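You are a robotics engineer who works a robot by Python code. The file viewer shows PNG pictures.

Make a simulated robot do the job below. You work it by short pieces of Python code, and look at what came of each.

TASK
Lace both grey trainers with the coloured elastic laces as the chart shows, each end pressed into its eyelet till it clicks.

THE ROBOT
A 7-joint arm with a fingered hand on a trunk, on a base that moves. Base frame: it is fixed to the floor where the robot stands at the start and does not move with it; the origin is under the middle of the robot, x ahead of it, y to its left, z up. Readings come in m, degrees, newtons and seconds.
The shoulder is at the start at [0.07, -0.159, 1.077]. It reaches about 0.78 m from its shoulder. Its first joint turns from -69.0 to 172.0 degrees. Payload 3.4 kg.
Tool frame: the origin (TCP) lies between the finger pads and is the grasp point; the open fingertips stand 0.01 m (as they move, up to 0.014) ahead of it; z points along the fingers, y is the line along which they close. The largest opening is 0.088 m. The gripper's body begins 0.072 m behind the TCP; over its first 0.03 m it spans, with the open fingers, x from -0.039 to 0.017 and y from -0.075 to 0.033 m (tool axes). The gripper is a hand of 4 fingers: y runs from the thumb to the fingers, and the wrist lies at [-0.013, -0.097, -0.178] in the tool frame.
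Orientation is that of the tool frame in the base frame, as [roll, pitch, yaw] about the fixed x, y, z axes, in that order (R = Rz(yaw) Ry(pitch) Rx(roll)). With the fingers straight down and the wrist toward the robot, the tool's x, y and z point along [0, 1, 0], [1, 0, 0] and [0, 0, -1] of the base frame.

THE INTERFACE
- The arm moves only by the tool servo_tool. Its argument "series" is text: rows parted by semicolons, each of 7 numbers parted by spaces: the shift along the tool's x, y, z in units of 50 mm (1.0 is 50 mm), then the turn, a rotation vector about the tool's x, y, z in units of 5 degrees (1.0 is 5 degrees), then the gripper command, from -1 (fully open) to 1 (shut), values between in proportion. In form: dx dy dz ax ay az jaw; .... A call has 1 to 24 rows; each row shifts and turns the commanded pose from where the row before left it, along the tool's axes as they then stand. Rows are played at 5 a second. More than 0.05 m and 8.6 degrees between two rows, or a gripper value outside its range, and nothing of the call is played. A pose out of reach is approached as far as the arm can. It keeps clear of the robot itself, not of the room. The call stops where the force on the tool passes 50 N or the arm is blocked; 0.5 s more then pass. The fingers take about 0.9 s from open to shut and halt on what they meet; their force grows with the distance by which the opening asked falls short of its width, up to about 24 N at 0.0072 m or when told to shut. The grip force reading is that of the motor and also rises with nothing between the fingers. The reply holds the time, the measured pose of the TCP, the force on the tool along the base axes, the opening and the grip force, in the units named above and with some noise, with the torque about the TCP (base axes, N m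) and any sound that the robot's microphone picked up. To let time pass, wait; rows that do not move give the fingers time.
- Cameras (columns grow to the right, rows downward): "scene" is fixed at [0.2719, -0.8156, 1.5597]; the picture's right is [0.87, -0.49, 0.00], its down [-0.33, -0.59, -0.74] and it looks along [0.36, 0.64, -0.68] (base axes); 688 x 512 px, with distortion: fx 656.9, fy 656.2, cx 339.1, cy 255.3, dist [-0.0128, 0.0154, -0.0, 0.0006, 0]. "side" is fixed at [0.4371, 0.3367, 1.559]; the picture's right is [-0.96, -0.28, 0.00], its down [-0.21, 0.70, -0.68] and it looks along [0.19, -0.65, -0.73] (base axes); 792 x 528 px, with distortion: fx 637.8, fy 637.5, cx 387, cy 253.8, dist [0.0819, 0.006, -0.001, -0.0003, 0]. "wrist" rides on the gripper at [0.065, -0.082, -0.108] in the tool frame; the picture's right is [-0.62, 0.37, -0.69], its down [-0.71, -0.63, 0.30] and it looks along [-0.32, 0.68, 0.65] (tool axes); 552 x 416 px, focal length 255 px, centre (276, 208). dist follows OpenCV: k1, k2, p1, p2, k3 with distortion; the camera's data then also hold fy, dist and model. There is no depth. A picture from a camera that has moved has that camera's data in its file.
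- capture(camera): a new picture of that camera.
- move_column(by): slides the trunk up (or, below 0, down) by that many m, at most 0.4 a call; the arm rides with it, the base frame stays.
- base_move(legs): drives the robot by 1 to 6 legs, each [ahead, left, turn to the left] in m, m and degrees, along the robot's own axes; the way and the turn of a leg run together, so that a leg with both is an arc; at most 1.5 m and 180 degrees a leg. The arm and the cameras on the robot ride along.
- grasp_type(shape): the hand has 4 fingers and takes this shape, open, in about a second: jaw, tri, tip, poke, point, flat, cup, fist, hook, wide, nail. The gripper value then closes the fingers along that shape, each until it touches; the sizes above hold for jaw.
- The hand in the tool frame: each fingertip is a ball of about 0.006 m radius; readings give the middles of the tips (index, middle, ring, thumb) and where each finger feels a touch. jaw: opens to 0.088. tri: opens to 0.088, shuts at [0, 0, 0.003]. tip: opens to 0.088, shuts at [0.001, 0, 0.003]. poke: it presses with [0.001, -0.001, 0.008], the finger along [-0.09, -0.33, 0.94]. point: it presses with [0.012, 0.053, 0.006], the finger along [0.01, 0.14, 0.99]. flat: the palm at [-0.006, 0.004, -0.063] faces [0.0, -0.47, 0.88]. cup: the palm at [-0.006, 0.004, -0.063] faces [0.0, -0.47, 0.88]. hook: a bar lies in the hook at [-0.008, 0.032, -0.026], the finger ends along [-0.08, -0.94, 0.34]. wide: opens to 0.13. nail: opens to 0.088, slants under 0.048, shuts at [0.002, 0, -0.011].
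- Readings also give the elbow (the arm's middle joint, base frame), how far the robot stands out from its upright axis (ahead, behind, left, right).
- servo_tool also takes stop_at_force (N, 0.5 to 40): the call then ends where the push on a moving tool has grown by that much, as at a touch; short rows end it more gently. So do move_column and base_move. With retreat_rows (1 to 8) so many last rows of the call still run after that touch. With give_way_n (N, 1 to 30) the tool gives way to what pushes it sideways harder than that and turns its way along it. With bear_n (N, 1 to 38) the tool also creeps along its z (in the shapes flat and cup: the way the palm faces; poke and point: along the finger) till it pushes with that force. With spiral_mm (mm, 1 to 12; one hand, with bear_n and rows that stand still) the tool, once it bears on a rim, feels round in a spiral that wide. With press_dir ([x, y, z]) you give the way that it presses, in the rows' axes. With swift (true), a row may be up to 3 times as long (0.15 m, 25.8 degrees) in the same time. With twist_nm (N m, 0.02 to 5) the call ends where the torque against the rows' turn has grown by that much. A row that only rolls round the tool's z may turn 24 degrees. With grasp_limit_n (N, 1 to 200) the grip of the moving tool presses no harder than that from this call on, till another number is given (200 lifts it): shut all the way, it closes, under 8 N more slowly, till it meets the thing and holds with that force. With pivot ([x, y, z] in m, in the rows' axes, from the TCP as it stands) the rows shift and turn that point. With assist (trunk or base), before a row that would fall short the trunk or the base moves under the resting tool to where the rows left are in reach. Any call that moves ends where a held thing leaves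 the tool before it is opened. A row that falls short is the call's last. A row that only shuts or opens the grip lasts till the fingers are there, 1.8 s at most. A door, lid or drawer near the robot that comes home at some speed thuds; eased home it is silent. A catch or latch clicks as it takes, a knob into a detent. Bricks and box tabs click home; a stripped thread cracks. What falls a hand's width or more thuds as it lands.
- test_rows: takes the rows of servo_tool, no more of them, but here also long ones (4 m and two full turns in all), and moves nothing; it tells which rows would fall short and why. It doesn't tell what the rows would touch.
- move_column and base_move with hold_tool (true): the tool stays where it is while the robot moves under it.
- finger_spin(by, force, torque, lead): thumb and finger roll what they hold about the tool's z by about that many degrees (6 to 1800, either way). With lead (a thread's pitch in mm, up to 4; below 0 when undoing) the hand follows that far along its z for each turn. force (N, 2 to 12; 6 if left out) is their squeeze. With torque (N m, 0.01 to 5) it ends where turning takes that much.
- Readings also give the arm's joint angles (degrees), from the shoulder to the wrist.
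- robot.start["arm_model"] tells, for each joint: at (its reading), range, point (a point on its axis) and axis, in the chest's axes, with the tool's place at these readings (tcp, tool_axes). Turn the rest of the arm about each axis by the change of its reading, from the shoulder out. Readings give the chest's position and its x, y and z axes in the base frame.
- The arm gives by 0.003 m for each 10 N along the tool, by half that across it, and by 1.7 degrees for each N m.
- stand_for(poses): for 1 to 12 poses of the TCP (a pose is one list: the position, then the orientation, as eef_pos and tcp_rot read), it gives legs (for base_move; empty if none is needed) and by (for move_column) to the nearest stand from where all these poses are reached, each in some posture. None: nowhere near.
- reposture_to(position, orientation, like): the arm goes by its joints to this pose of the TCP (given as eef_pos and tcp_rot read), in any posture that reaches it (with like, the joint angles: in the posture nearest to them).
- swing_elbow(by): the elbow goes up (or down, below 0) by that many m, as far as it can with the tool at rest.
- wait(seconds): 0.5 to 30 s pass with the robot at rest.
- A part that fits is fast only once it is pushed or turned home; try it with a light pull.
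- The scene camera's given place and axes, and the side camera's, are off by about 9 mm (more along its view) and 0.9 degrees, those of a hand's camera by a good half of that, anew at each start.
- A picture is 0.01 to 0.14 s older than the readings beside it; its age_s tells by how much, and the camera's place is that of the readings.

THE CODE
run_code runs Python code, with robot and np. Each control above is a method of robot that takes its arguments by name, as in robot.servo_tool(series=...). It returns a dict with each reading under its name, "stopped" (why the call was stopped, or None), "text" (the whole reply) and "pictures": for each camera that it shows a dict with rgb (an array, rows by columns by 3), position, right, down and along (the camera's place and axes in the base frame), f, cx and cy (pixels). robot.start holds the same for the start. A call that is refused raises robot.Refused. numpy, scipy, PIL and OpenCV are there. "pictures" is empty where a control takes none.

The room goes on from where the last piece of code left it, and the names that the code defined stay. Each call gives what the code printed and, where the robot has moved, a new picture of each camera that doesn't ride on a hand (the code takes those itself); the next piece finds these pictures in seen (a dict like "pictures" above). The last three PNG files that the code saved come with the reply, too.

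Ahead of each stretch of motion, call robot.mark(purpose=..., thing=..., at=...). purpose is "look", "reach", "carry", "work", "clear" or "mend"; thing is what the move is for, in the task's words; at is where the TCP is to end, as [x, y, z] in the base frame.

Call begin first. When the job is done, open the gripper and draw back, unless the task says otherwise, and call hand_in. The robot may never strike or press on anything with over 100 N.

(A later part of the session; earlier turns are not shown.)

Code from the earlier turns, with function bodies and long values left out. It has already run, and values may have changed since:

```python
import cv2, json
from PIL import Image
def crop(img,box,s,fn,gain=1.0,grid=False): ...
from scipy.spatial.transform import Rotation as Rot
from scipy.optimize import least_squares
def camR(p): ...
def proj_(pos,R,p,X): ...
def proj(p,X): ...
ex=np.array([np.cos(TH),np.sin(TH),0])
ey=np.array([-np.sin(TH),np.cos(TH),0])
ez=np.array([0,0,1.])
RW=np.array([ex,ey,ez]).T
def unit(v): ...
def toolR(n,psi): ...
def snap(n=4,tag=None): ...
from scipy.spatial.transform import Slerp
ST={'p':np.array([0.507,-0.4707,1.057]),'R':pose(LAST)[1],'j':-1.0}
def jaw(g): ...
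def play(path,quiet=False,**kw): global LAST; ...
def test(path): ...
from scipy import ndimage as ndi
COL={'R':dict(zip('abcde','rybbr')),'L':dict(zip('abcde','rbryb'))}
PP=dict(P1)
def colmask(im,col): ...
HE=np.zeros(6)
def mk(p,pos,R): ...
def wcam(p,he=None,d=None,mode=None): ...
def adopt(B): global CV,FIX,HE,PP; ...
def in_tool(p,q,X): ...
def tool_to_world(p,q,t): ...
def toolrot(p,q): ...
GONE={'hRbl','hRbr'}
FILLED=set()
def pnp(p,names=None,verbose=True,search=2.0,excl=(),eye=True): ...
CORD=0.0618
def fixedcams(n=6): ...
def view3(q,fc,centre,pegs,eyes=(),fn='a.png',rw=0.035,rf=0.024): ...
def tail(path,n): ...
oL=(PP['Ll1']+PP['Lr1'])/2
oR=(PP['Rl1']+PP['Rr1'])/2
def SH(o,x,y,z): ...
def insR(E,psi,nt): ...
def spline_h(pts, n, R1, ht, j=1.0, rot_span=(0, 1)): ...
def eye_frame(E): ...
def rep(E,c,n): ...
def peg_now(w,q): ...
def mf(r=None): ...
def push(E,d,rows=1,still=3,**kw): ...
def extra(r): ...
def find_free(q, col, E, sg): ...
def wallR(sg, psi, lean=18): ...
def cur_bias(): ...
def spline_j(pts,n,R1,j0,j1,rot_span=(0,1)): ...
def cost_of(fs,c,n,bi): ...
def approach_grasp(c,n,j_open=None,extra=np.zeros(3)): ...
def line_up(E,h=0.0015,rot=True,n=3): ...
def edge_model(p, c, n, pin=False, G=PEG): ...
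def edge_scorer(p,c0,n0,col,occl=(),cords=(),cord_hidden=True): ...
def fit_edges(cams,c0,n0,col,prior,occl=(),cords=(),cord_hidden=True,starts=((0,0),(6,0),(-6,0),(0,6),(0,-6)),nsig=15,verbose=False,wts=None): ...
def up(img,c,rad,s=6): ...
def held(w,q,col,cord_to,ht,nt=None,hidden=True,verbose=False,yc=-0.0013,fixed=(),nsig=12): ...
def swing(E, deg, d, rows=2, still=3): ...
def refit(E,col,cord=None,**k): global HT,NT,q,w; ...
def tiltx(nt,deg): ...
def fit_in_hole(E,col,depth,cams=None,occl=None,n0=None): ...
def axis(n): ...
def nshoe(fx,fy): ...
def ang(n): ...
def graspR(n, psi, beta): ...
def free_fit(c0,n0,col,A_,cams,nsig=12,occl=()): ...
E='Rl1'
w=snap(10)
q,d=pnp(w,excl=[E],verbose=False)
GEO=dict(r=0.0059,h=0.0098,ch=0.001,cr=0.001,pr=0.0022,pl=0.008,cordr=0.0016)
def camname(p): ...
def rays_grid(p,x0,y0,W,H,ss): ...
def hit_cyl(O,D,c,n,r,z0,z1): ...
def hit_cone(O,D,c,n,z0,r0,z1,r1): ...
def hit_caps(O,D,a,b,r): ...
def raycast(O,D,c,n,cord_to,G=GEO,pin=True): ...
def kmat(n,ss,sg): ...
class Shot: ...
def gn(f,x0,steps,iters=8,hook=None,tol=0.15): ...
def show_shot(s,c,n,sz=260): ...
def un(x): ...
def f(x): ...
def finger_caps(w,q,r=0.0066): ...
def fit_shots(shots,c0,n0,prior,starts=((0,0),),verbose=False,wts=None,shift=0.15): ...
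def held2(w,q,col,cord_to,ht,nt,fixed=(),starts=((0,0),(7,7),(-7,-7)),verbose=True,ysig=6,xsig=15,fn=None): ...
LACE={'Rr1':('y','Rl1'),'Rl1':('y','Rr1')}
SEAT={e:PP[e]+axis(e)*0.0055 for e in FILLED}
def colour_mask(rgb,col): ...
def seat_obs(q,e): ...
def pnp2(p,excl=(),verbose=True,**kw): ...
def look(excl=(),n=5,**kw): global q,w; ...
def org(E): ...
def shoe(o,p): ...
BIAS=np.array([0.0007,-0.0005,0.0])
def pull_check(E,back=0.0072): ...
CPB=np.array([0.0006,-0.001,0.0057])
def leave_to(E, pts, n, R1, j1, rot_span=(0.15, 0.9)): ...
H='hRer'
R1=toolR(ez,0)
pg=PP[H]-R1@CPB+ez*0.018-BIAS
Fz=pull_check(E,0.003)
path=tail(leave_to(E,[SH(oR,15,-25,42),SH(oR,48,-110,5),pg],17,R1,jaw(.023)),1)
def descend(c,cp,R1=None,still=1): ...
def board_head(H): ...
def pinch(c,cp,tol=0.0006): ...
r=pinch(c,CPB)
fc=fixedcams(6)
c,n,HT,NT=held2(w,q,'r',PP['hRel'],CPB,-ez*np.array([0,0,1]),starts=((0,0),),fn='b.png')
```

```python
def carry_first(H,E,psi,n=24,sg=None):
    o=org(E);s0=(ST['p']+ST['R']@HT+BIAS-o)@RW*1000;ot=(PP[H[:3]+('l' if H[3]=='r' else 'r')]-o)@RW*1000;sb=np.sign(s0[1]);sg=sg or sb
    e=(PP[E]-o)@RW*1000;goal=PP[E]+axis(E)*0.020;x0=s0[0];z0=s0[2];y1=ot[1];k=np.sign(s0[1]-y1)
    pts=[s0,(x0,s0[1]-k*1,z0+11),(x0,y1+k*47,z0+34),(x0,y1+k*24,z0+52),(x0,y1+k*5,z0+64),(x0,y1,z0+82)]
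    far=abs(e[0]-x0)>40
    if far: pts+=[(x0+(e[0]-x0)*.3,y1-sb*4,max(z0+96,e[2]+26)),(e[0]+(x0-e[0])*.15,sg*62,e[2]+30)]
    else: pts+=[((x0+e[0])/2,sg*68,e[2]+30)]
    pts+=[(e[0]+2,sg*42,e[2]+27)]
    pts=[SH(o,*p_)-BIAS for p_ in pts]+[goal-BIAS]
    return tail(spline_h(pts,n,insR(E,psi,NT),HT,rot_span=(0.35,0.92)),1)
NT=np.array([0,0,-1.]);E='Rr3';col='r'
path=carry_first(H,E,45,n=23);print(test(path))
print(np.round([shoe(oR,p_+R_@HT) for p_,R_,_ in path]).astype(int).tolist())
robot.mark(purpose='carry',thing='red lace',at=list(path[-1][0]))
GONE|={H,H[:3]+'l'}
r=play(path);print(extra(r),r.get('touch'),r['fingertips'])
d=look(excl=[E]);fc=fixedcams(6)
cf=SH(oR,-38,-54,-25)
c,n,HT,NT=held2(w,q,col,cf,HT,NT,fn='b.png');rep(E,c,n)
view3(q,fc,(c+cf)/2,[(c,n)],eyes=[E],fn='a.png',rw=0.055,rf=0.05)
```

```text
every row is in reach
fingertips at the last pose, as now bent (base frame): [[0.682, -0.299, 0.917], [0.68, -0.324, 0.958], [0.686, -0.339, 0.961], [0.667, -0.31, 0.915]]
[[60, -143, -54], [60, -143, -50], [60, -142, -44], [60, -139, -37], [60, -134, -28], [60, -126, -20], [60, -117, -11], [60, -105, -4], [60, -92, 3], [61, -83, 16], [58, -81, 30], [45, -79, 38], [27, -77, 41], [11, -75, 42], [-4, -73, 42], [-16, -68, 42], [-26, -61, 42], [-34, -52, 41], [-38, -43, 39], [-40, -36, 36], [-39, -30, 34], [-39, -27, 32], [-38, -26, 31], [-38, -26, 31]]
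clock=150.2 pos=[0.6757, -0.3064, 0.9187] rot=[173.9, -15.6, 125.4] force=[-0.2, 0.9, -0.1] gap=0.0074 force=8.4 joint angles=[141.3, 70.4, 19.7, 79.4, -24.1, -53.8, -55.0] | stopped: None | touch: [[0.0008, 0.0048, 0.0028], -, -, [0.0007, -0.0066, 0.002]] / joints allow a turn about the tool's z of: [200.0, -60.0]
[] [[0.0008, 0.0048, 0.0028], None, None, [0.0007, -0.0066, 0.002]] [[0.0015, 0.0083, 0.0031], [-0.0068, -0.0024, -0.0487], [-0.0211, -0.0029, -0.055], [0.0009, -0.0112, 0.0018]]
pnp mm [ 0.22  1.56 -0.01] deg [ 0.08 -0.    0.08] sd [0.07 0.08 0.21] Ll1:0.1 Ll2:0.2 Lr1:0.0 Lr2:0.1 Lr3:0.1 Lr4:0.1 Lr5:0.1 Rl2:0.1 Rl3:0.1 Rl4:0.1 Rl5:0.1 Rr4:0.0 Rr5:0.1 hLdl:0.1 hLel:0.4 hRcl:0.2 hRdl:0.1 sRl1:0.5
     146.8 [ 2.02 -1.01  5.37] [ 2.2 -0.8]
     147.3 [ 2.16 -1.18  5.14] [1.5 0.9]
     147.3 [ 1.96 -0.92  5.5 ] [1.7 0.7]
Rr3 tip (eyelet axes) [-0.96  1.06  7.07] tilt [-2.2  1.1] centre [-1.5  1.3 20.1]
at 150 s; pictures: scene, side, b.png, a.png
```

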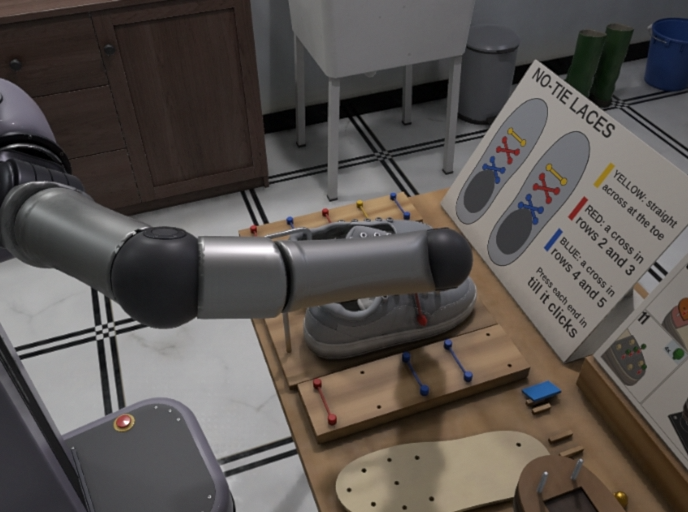

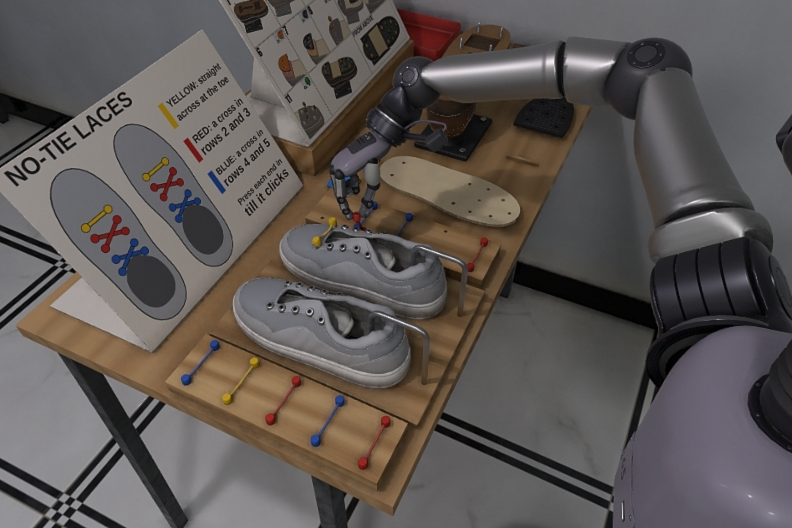

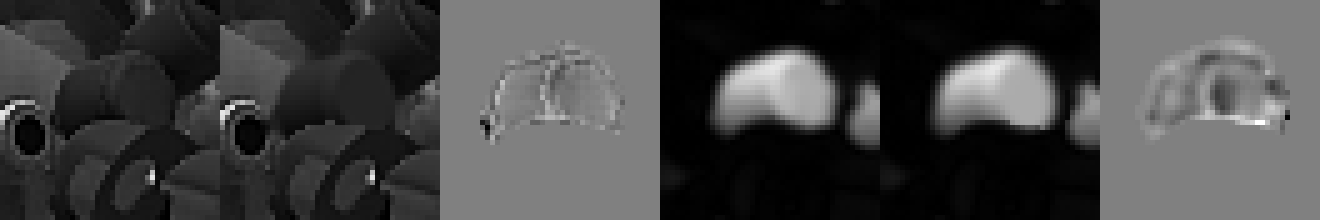

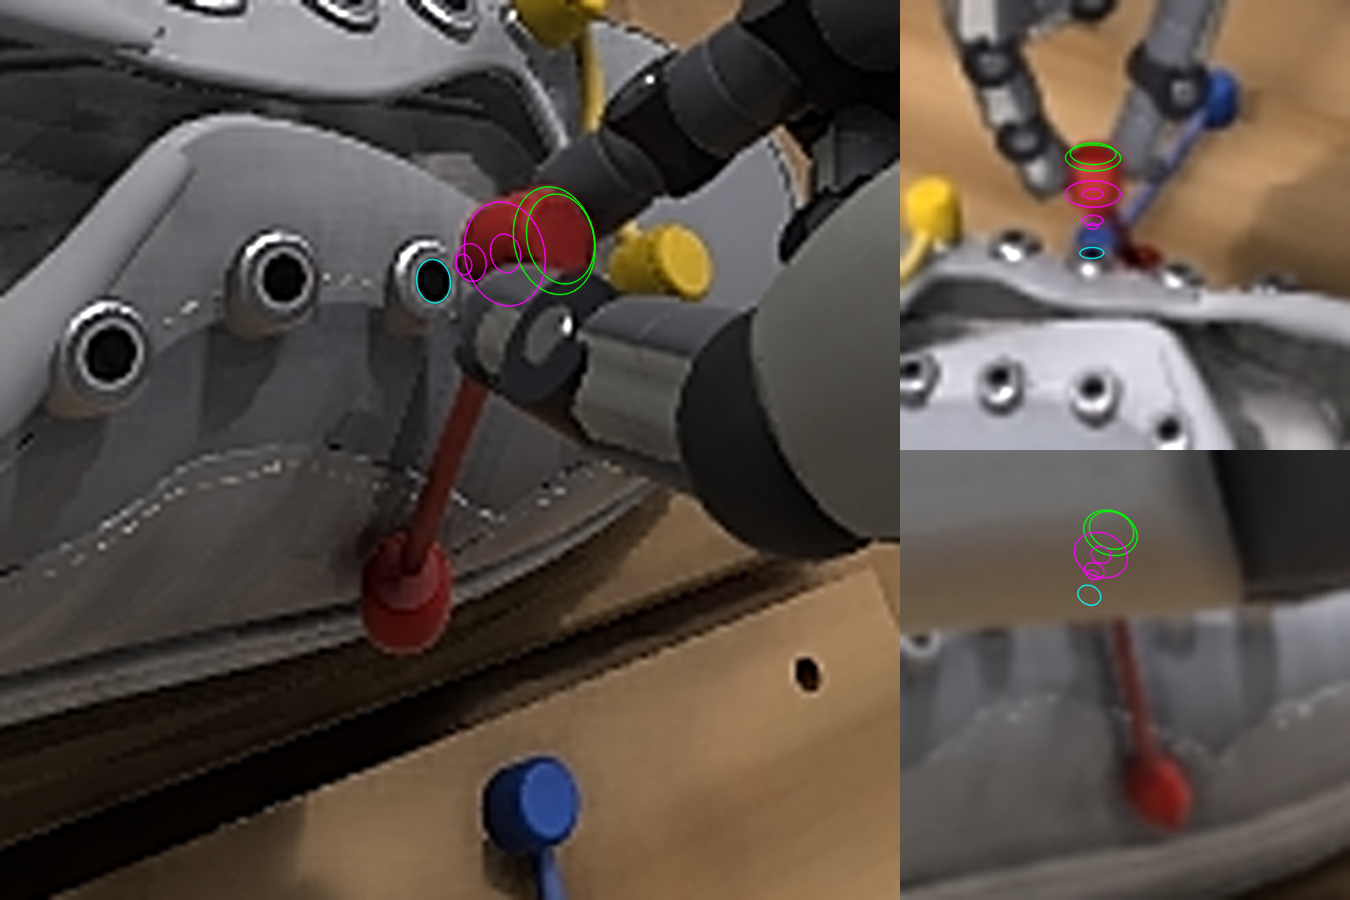

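```python
def feed(E,col,cord_to,depth=3.8):
    # from the measured place above the eyelet: line up, look, feed the pin a few mm in, look
    global HT,NT
    r=line_up(E,h=0.0015)
    look(excl=[E],n=4,verbose=False);tip=rep(E,*peg_now(w,q))
    if np.hypot(*tip[:2])>2.2: print('TOO FAR OFF');return False
    p=ST['p'].copy();F_=eye_frame(E);dz=-(tip[2]+depth);lx,ly=-tip[0],-tip[1]
    path=[(p+F_@np.array([lx,ly,z_])/1000,ST['R'],1.0) for z_ in (min(-.3,-(tip[2]-1.0)),dz*.6,dz*.85,dz)]
    r=play(tail(path,2),quiet=True);print('F',np.round(mf()@F_,2),r['finger_force'],r['finger_gap'],r['stopped'],extra(r),r['fingertips'][0],r['fingertips'][3])
    look(excl=[E],n=5,verbose=False);c,n,HT,NT=held2(w,q,col,cord_to,HT,NT,starts=((0,0),),xsig=8,ysig=5);tip=rep(E,c,n)
    return tip[2]<-1.5 and np.hypot(*tip[:2])<1.6
def press(E,col,cord_to,d=9.0):
    global HT,NT
    c,n=peg_now(w,q);cc=(c-PP[E])@eye_frame(E)*1000
    r=push(E,[-cc[0]*.5,-cc[1]*.5,-d],rows=max(2,int(d/2.2)),still=2);ok=any('snap' in l for l in extra(r));print(r['fingertips'][0],r['fingertips'][3])
    look(excl=[E],n=4,verbose=False);c,n,HT,NT=held2(w,q,col,cord_to,HT,NT,starts=((0,0),),xsig=8,ysig=5);rep(E,c,n)
    return ok
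def pic(E,rw=0.025,rf=0.02,fn='a.png'):
    global fc
    fc=fixedcams(6);c,n=peg_now(w,q);view3(q,fc,c,[(c,n)],eyes=[E],fn=fn,rw=rw,rf=rf)
robot.mark(purpose='work',thing='red lace end, into the right eyelet of row 3',at=list(PP[E]+axis(E)*0.010))
ok=feed(E,col,cf);print(ok);pic(E)
```

```text
Rr3 tip (eyelet axes) [-0.81  0.01  0.9 ] tilt [0.  0.3] centre [-0.8  0.1 13.9]
F [ 0.01 -0.11  1.82] 9.0 0.0073 None [] [0.0015, 0.0083, 0.0031] [0.0009, -0.0112, 0.0018]
     170.7 [ 2.36 -1.3   4.38] [0.8 0.3]
Rr3 tip (eyelet axes) [ 0.06 -0.09 -1.38] tilt [1.7 0. ] centre [ 0.5 -0.1 11.6]
False
at 155 s; pictures: scene, side, a.png
```

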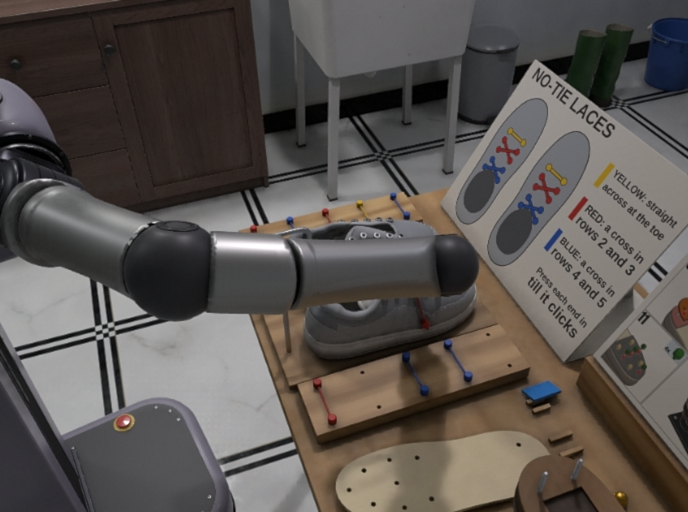

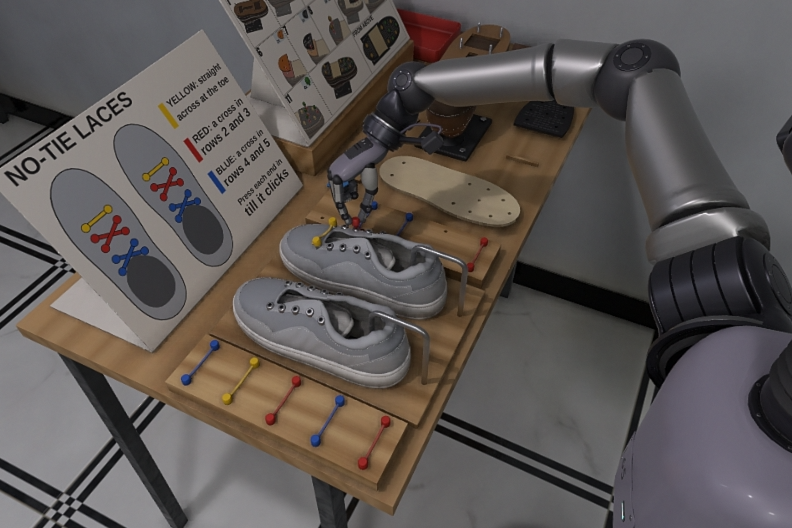

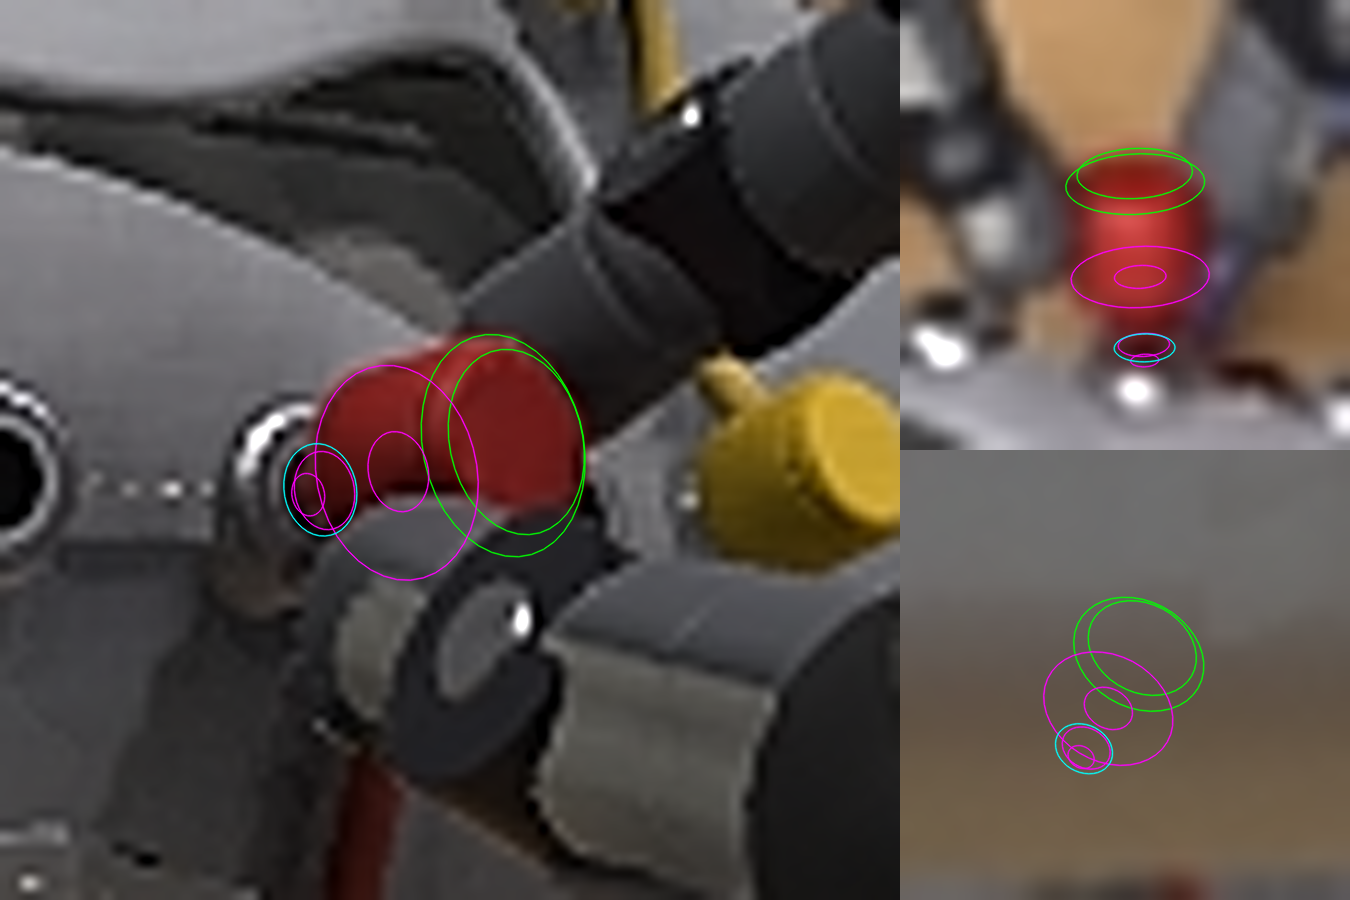

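```python
ok=press(E,col,cf,5.5)
if not ok and HT[0]<0.0032: ok=press(E,col,cf,5.0)
print(ok);pic(E)
```

```text
push [-0.23  0.04 -5.5 ] F [ 0.34 -0.56  7.09] grip 8.6 0.0074 None ['touch: [[0.0008, 0.0047, 0.0033], -, -, [0.0009, -0.0065, 0.0019]]']
[0.0015, 0.0083, 0.0031] [0.0006, -0.0108, 0.0021]
     182.7 [ 2.04 -1.02  3.87] [ 2.2 -0.2]
Rr3 tip (eyelet axes) [ 0.74  0.19 -4.41] tilt [0.2 0.7] centre [0.8 0.3 8.6]
push [-0.39 -0.17 -5.  ] F [-0.04 -1.11  8.06] grip 9.3 0.0074 None ['touch: [[0.0016, 0.0053, 0.0027], -, -, [0.0003, -0.0077, 0.0019]]', 'heard: snap']
[0.0015, 0.0083, 0.0031] [0.0006, -0.0108, 0.0021]
     158.6 [ 1.92 -0.95  3.94] [2.3 0.2]
Rr3 tip (eyelet axes) [ 0.45 -0.06 -8.32] tilt [0.5 1.1] centre [0.6 0.2 4.7]
True
at 158 s; pictures: scene, side, a.png
```

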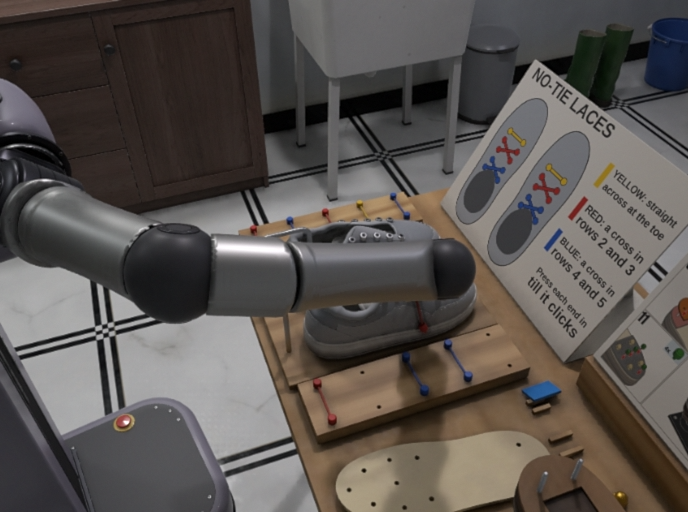

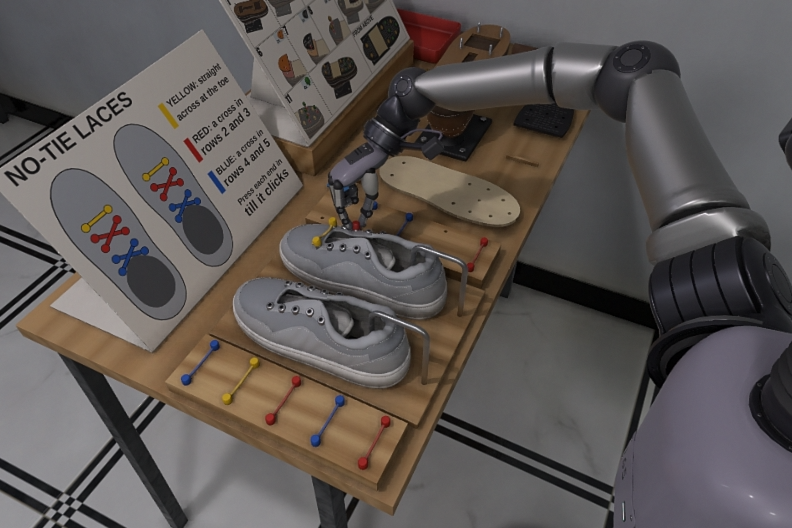

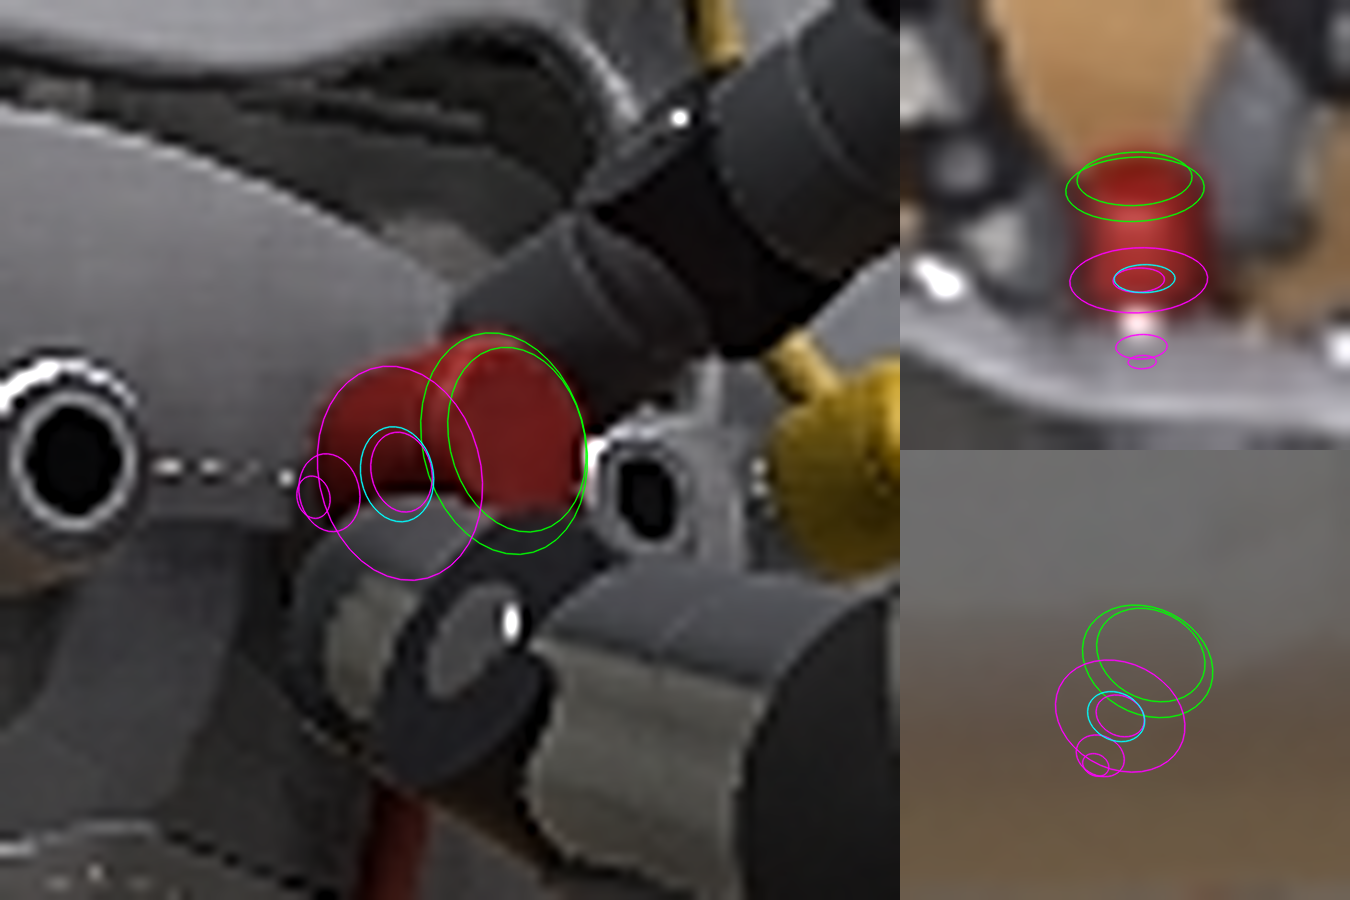

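```python
def seated(E,col,partner=None):
    FILLED.add(E);LACE[E]=(col,partner);SEAT[E]=PP[E]+axis(E)*0.0054
    if partner: LACE[partner]=(col,E)
def check(E):
    F=mf()@axis(E);robot.mark(purpose='work',thing='lace end, light pull to check it',at=list(ST['p']+axis(E)*0.004))
    Fz=pull_check(E,(F*0.8+1.6)/1000)
    if Fz>-0.6: Fz=pull_check(E,(Fz*0.7+1.6)/1000)
    return Fz<-0.6
def free2(E,col,c0,n0,cams,starts=((0,0),(12,12),(-12,12),(0,-15)),verbose=True,fn=None,csig=0.003,nsig=30,caps=True):
    A=SEAT[E];o=org(E);cp=finger_caps(w,q) if caps else ()
    shots=[Shot(p,c0,n0,col,A,wood=col!='b',caps=cp) for p in cams]
    c,n,res,of=fit_shots(shots,c0,n0,lambda c_,n_:[(np.linalg.norm(c_-A)-CORD)/0.0006,*((c_-c0)/csig),*(np.degrees(n_-n0)/nsig)],starts)
    if verbose:
        for r_ in res: print('    ',round(r_[0],1),shoe(o,r_[1]),ang(r_[2]),round(np.linalg.norm(r_[1]-A)*1000,1))
    if fn: Image.fromarray(np.vstack([show_shot(s,c+o_,n,220) for s,o_ in zip(shots,of)])).save(fn)
    return c,n
seated(E,col);print(check(E))
look(excl=[E]);fc=fixedcams(8)
c,A_=find_free(q,col,E,-1);print(shoe(oR,c))
cF,nF=free2(E,col,c,nshoe(0,20),[q,fc[1]],fn='b.png')
view3(q,fc,cF,[(cF,nF)],fn='a.png',rw=0.02,rf=0.02)
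```

```text
pull [-0.69 -0.86 -1.3 ] 9.0 None []
True
pnp mm [ 0.77 -0.53 -0.34] deg [-0.09  0.05  0.03] sd [0.06 0.07 0.21] Ll1:0.1 Lr1:0.2 Lr2:0.1 Lr3:0.0 Lr4:0.1 Lr5:0.1 Rl2:0.1 Rl3:0.0 Rl4:0.1 Rl5:0.1 Rr2:0.1 Rr4:0.0 Rr5:0.1 hLdl:0.1 hLel:0.6 hRdl:0.1 sRl1:0.6 sRr1:0.0
[-34.5 -54.4 -35.5]
     241.5 [-34.2 -54.  -35.5] [-20.5  16.9] 61.5
     241.5 [-33.9 -53.5 -35.8] [-17.8  27. ] 61.5
     244.1 [-34.3 -54.  -35.3] [-19.4  16.7] 61.3
     253.9 [-34.  -53.6 -35.4] [-14.6  24.7] 61.2
at 160 s; pictures: scene, side, b.png, a.png
```

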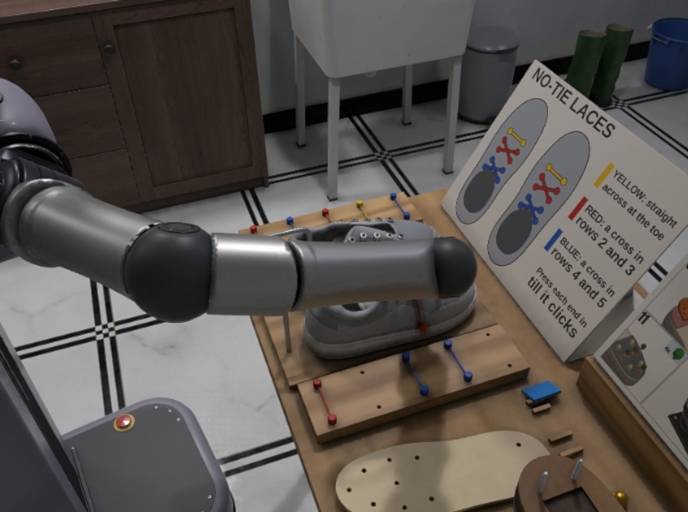

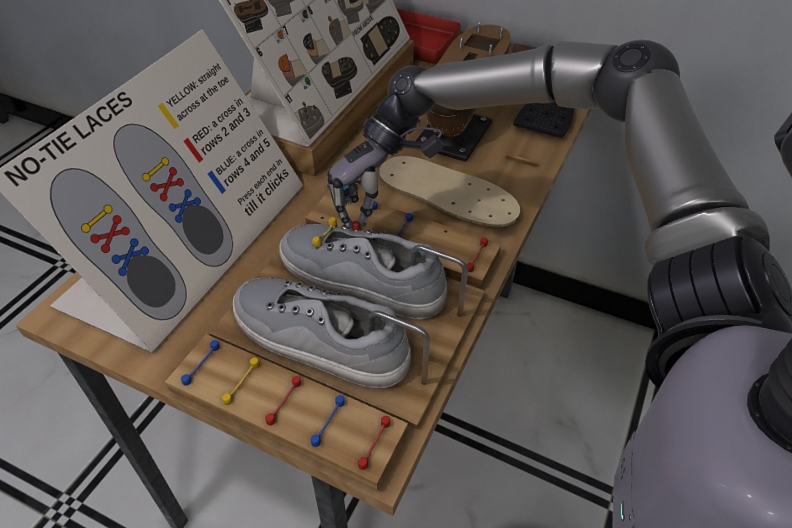

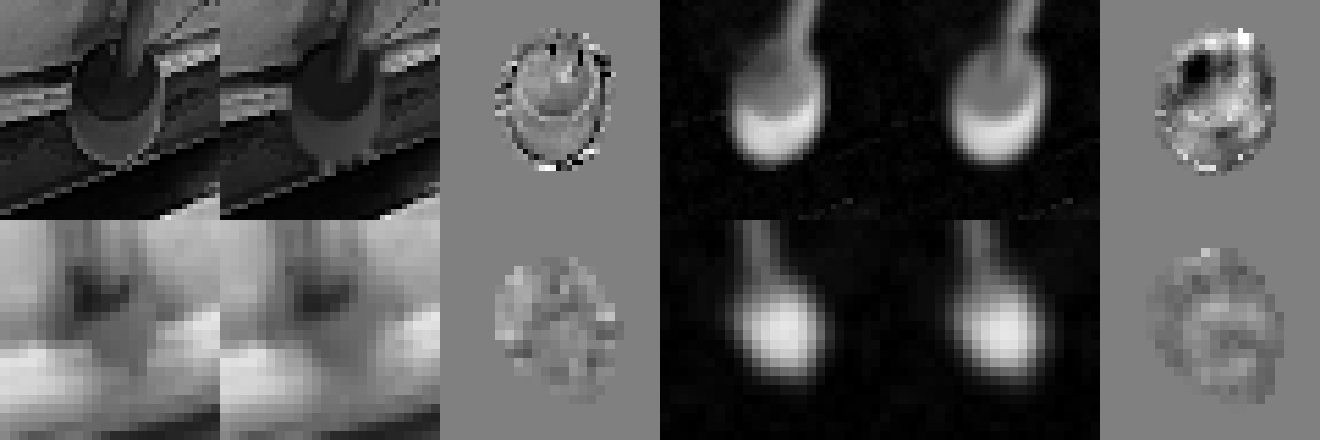

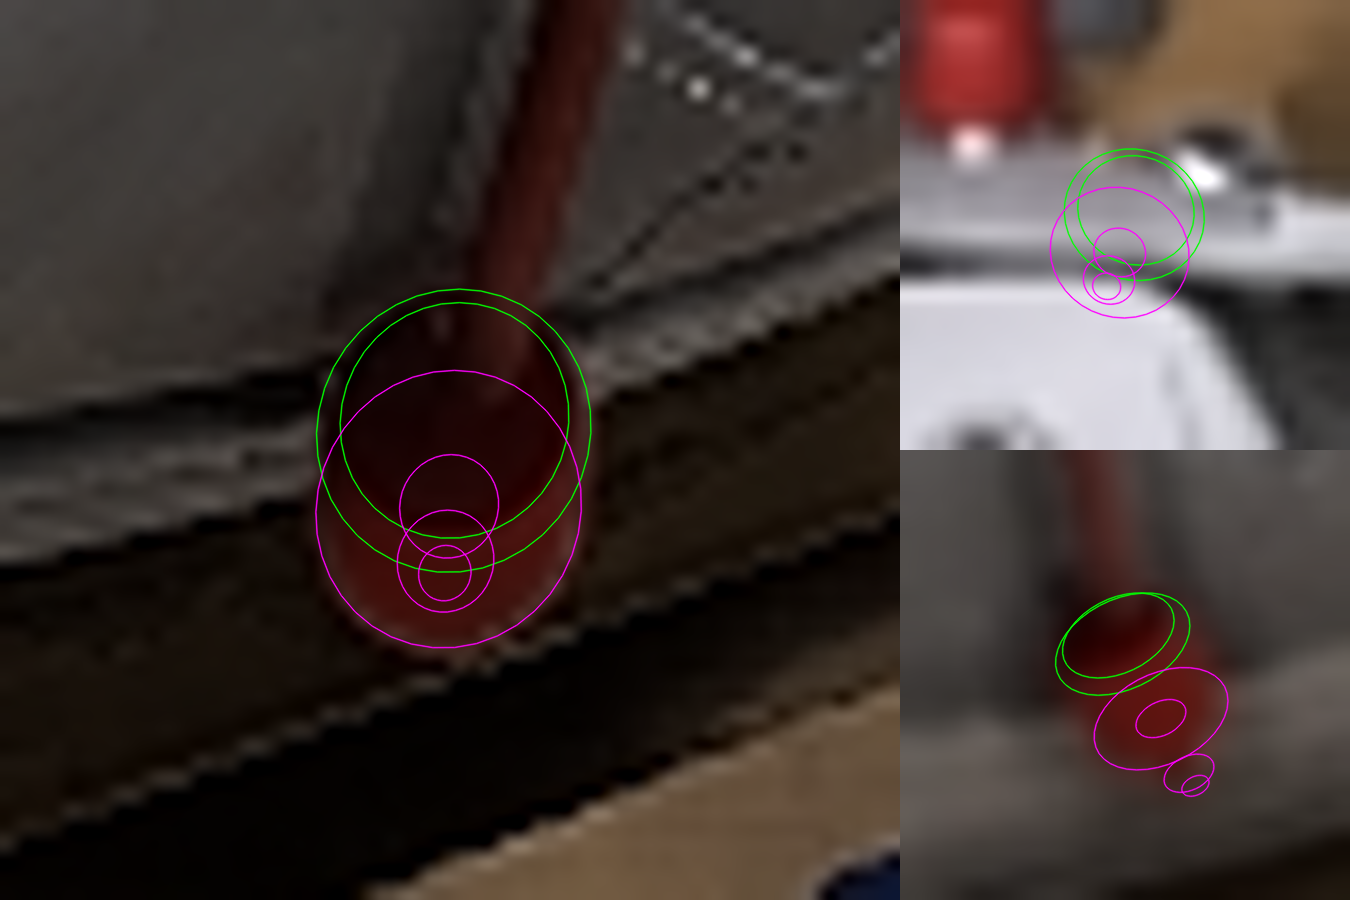

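```python
s0=[dict(CV[k],rgb=robot.start['pictures'][c_]['rgb'].astype(float)) for k,c_ in enumerate(('side','scene'))]
ims=[]
for p in s0:
    uv=proj(p,SH(oR,-165,64,10))[0];box=(int(uv[0])-90,int(uv[1])-80,int(uv[0])+90,int(uv[1])+80);im=crop(p['rgb'],box,4,None,1.4);print(box)
    for o in (oR,oL):
        for pt in ((-140,0,48),(-200,0,48),(-170,0,48)):
            u=(proj(p,SH(o,*pt))[0]-box[:2])*4;cv2.circle(im,(int(u[0]),int(u[1])),3,(255,0,0),-1)
    ims.append(im)
uv=proj(fc[0],tool_to_world(w,q,[.05,-.08,-.12]))[0];box=(int(uv[0])-45,int(uv[1])-40,int(uv[0])+45,int(uv[1])+40);im=crop(fc[0]['rgb'],box,8,None,2.0)
for pt in ([.065,-.082,-.108],[.075,-.082,-.108],[.065,-.092,-.108],[.065,-.082,-.118]):
    u=(proj(fc[0],tool_to_world(w,q,pt))[0]-box[:2])*8;cv2.circle(im,(int(u[0]),int(u[1])),3,(255,0,0),-1)
Image.fromarray(np.hstack(ims)).save('a.png');Image.fromarray(im).save('b.png')
```

```text
(318, 217, 498, 377)
(219, 193, 399, 353)
at 160 s; pictures: a.png, b.png
```

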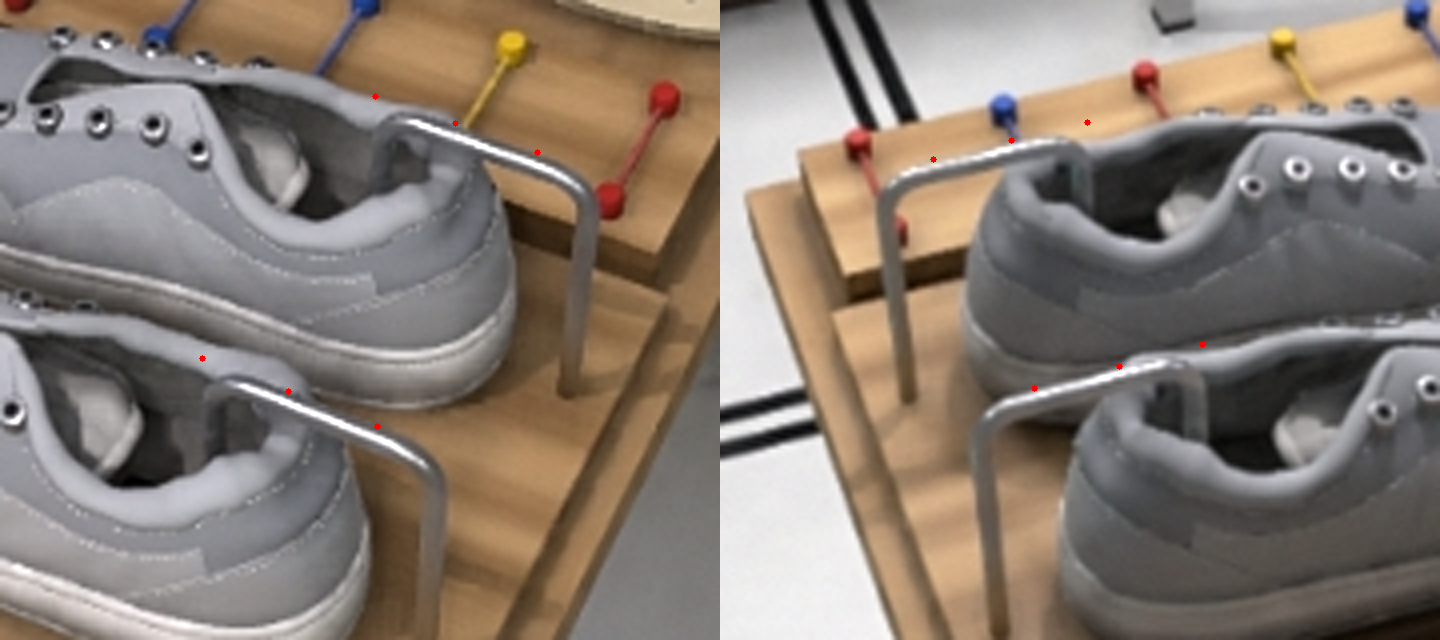

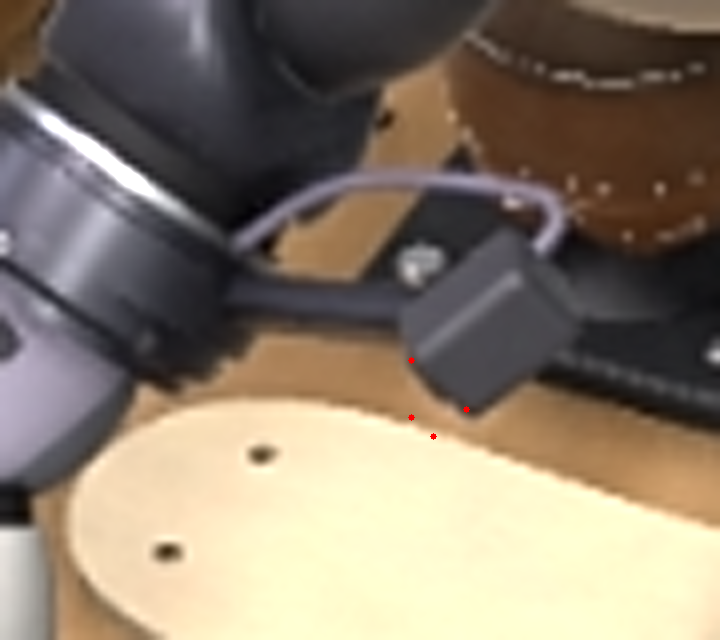

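```python
def seg_dist(p,a,b):
    t=np.clip((p-a)@(b-a)/((b-a)@(b-a)),0,1);return np.linalg.norm(p-a-t*(b-a))
def cam_clear(path):
    out=99
    for p_,R_,_ in path:
        for t in ([.065,-.082,-.108],[.071,-.094,-.120],[.035,-.08,-.118]):
            X=p_+R_@np.array(t)
            for o in (oR,oL): out=min(out,seg_dist(X,SH(o,-152,0,42),SH(o,-225,0,42)),seg_dist(X,SH(o,-147,0,38),SH(o,-147,0,0)))
    return round(out*1000)
def handR(fx,fy,psi):
    # the hand's up axis leans fx toward the toe and fy to the left; the pinch runs along psi as seen from above
    m=nshoe(fx,fy);t=np.cos(np.radians(psi))*ex+np.sin(np.radians(psi))*ey;t=unit(t-ez*(t@m)/(m@ez));return np.array([np.cross(t,-m),t,-m]).T
CPW=np.array([0.0004,-0.001,0.0032])   # where the point 1 mm above a hanging head's middle is to lie
nF=nshoe(-19,21);cF=SH(oR,-34.1,-53.8,-35.6)
R1=handR(-12,-5,0);print(np.round(np.degrees(np.arcsin(R1.T@nF)),1))
pgr=cF+0.001*nF-R1@CPW-BIAS;pg=pgr-R1[:,2]*0.017-ey*0.001
print('camera clearance',cam_clear([(pgr,R1,0)]))
path=tail(leave_to(E,[SH(oR,-38,-47,29),SH(oR,-38,-59,8),pg],14,R1,jaw(.022),rot_span=(.25,.95)),1)
print(test(path),cam_clear(path))
robot.mark(purpose='clear',thing='red lace, first end',at=list(path[4][0]))
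r=play(path[:1],quiet=True)
robot.mark(purpose='reach',thing='free end of the red lace',at=list(pgr))
r=play(path[1:]);q_old=q;look();fc=fixedcams(8)
view3(q,fc,cF,[(cF,nF)],fn='a.png',rw=0.03,rf=0.02)
```

```text
[ 24.8  -6.6 -64.2]
camera clearance 24
every row is in reach
fingertips at the last pose, as now bent (base frame): [[0.677, -0.333, 0.866], [0.655, -0.342, 0.914], [0.65, -0.356, 0.918], [0.659, -0.331, 0.863]] 38
clock=164.6 pos=[0.6692, -0.3316, 0.868] rot=[167.9, -4.6, 80.8] force=[-0.2, -0.8, 1.2] gap=0.0201 force=0.0 joint angles=[157.7, 48.6, -21.3, 111.8, -20.0, 13.4, -22.5] | stopped: None | joints allow a turn about the tool's z of: [70.0, -20.0]
pnp mm [-0.11 -0.47 -0.18] deg [-0.1   0.01  0.09] sd [0.05 0.08 0.14] Rl2:0.1 Rl3:0.1 Rl4:0.1 Rl5:0.0 Rr4:0.2 Rr5:0.1 hRcl:0.2 hRcr:0.1 sRl1:0.4 sRr1:0.3 sRr3:0.4
at 165 s; pictures: scene, side, a.png
```

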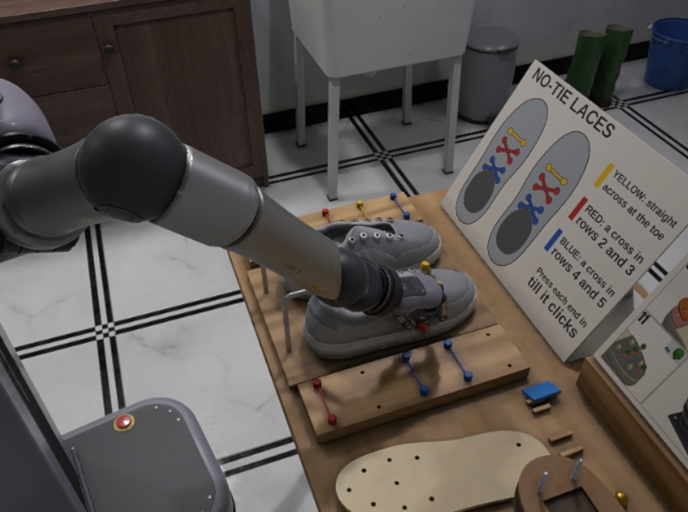

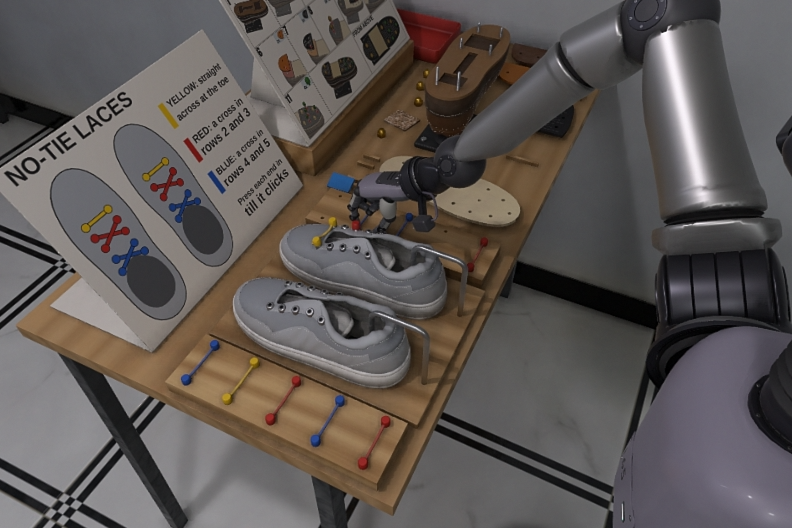

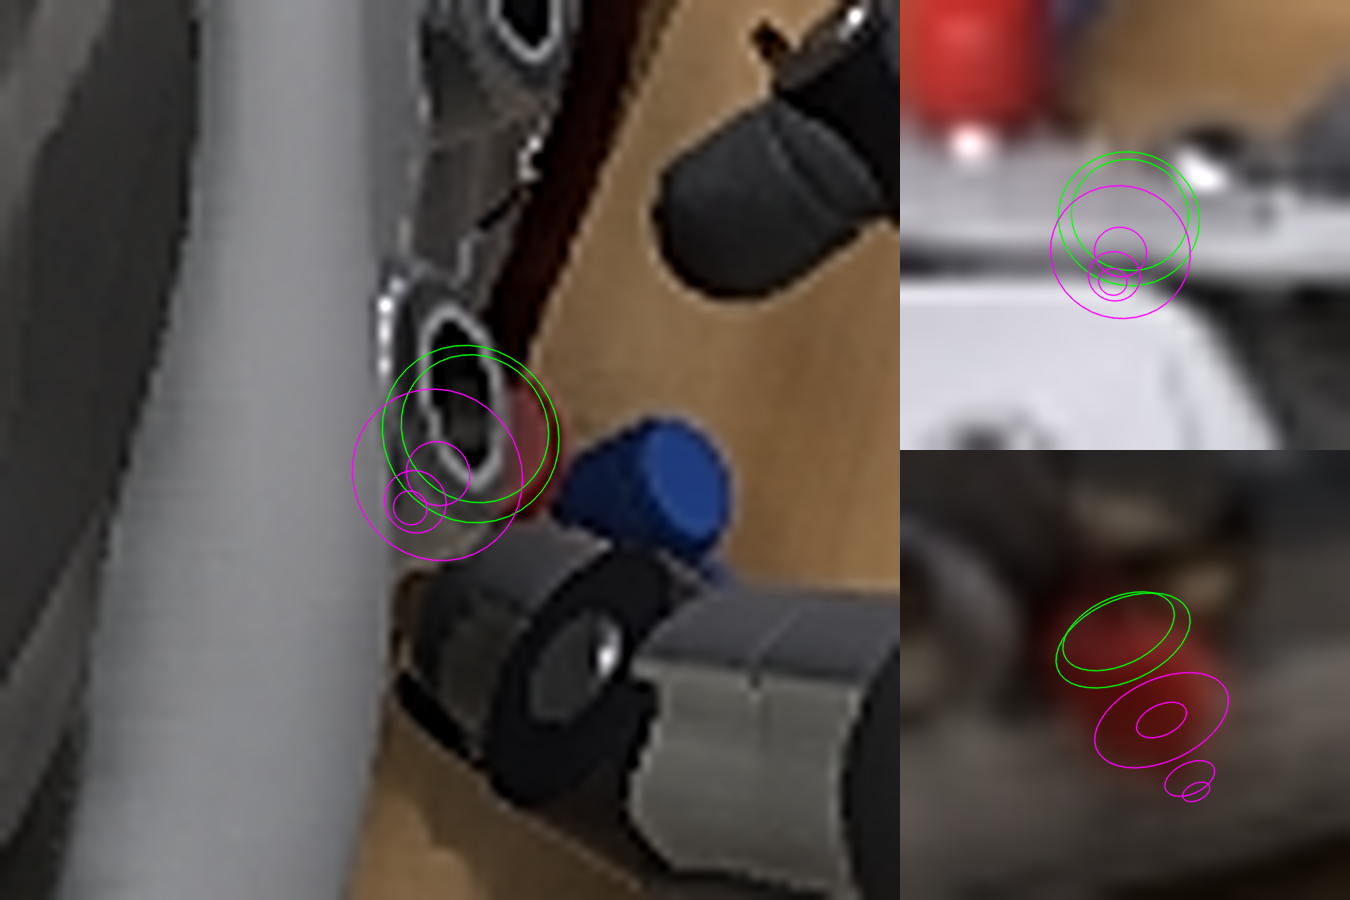

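```python
c,n=free2(E,col,cF,nF,[fc[1]],starts=((0,0),),csig=0.0007,nsig=8,fn='b.png')
robot.mark(purpose='reach',thing='free end of the red lace',at=list(pgr))
r=play(descend(cF+0.001*nF,CPW,still=2),quiet=True);print(mf(),r['stopped'],r['fingertips'][0],r['fingertips'][3])
look();print(np.round(in_tool(w,q,cF+0.001*nF)*1000,2))
fc=fixedcams(8);view3(q,fc,cF,[(cF,nF)],fn='a.png',rw=0.03,rf=0.02)
```

```text
38.5 [-34.4 -53.8 -35.8] [-21.4  20.6] 61.6
to go (tool) [-0.3  0.6 17.3]
[-0.04 -0.29 -0.05] None [-0.0002, 0.0171, 0.0039] [0.0008, -0.0169, 0.0023]
pnp mm [-1.07 -0.55  1.65] deg [-0.01  0.07 -0.02] sd [0.12 0.28 0.49] Rl4:0.1 Rl5:0.0 sRl1:0.2 sRr3:0.4
[ 1.2  -0.86  3.31]
at 166 s; pictures: scene, side, b.png, a.png
```

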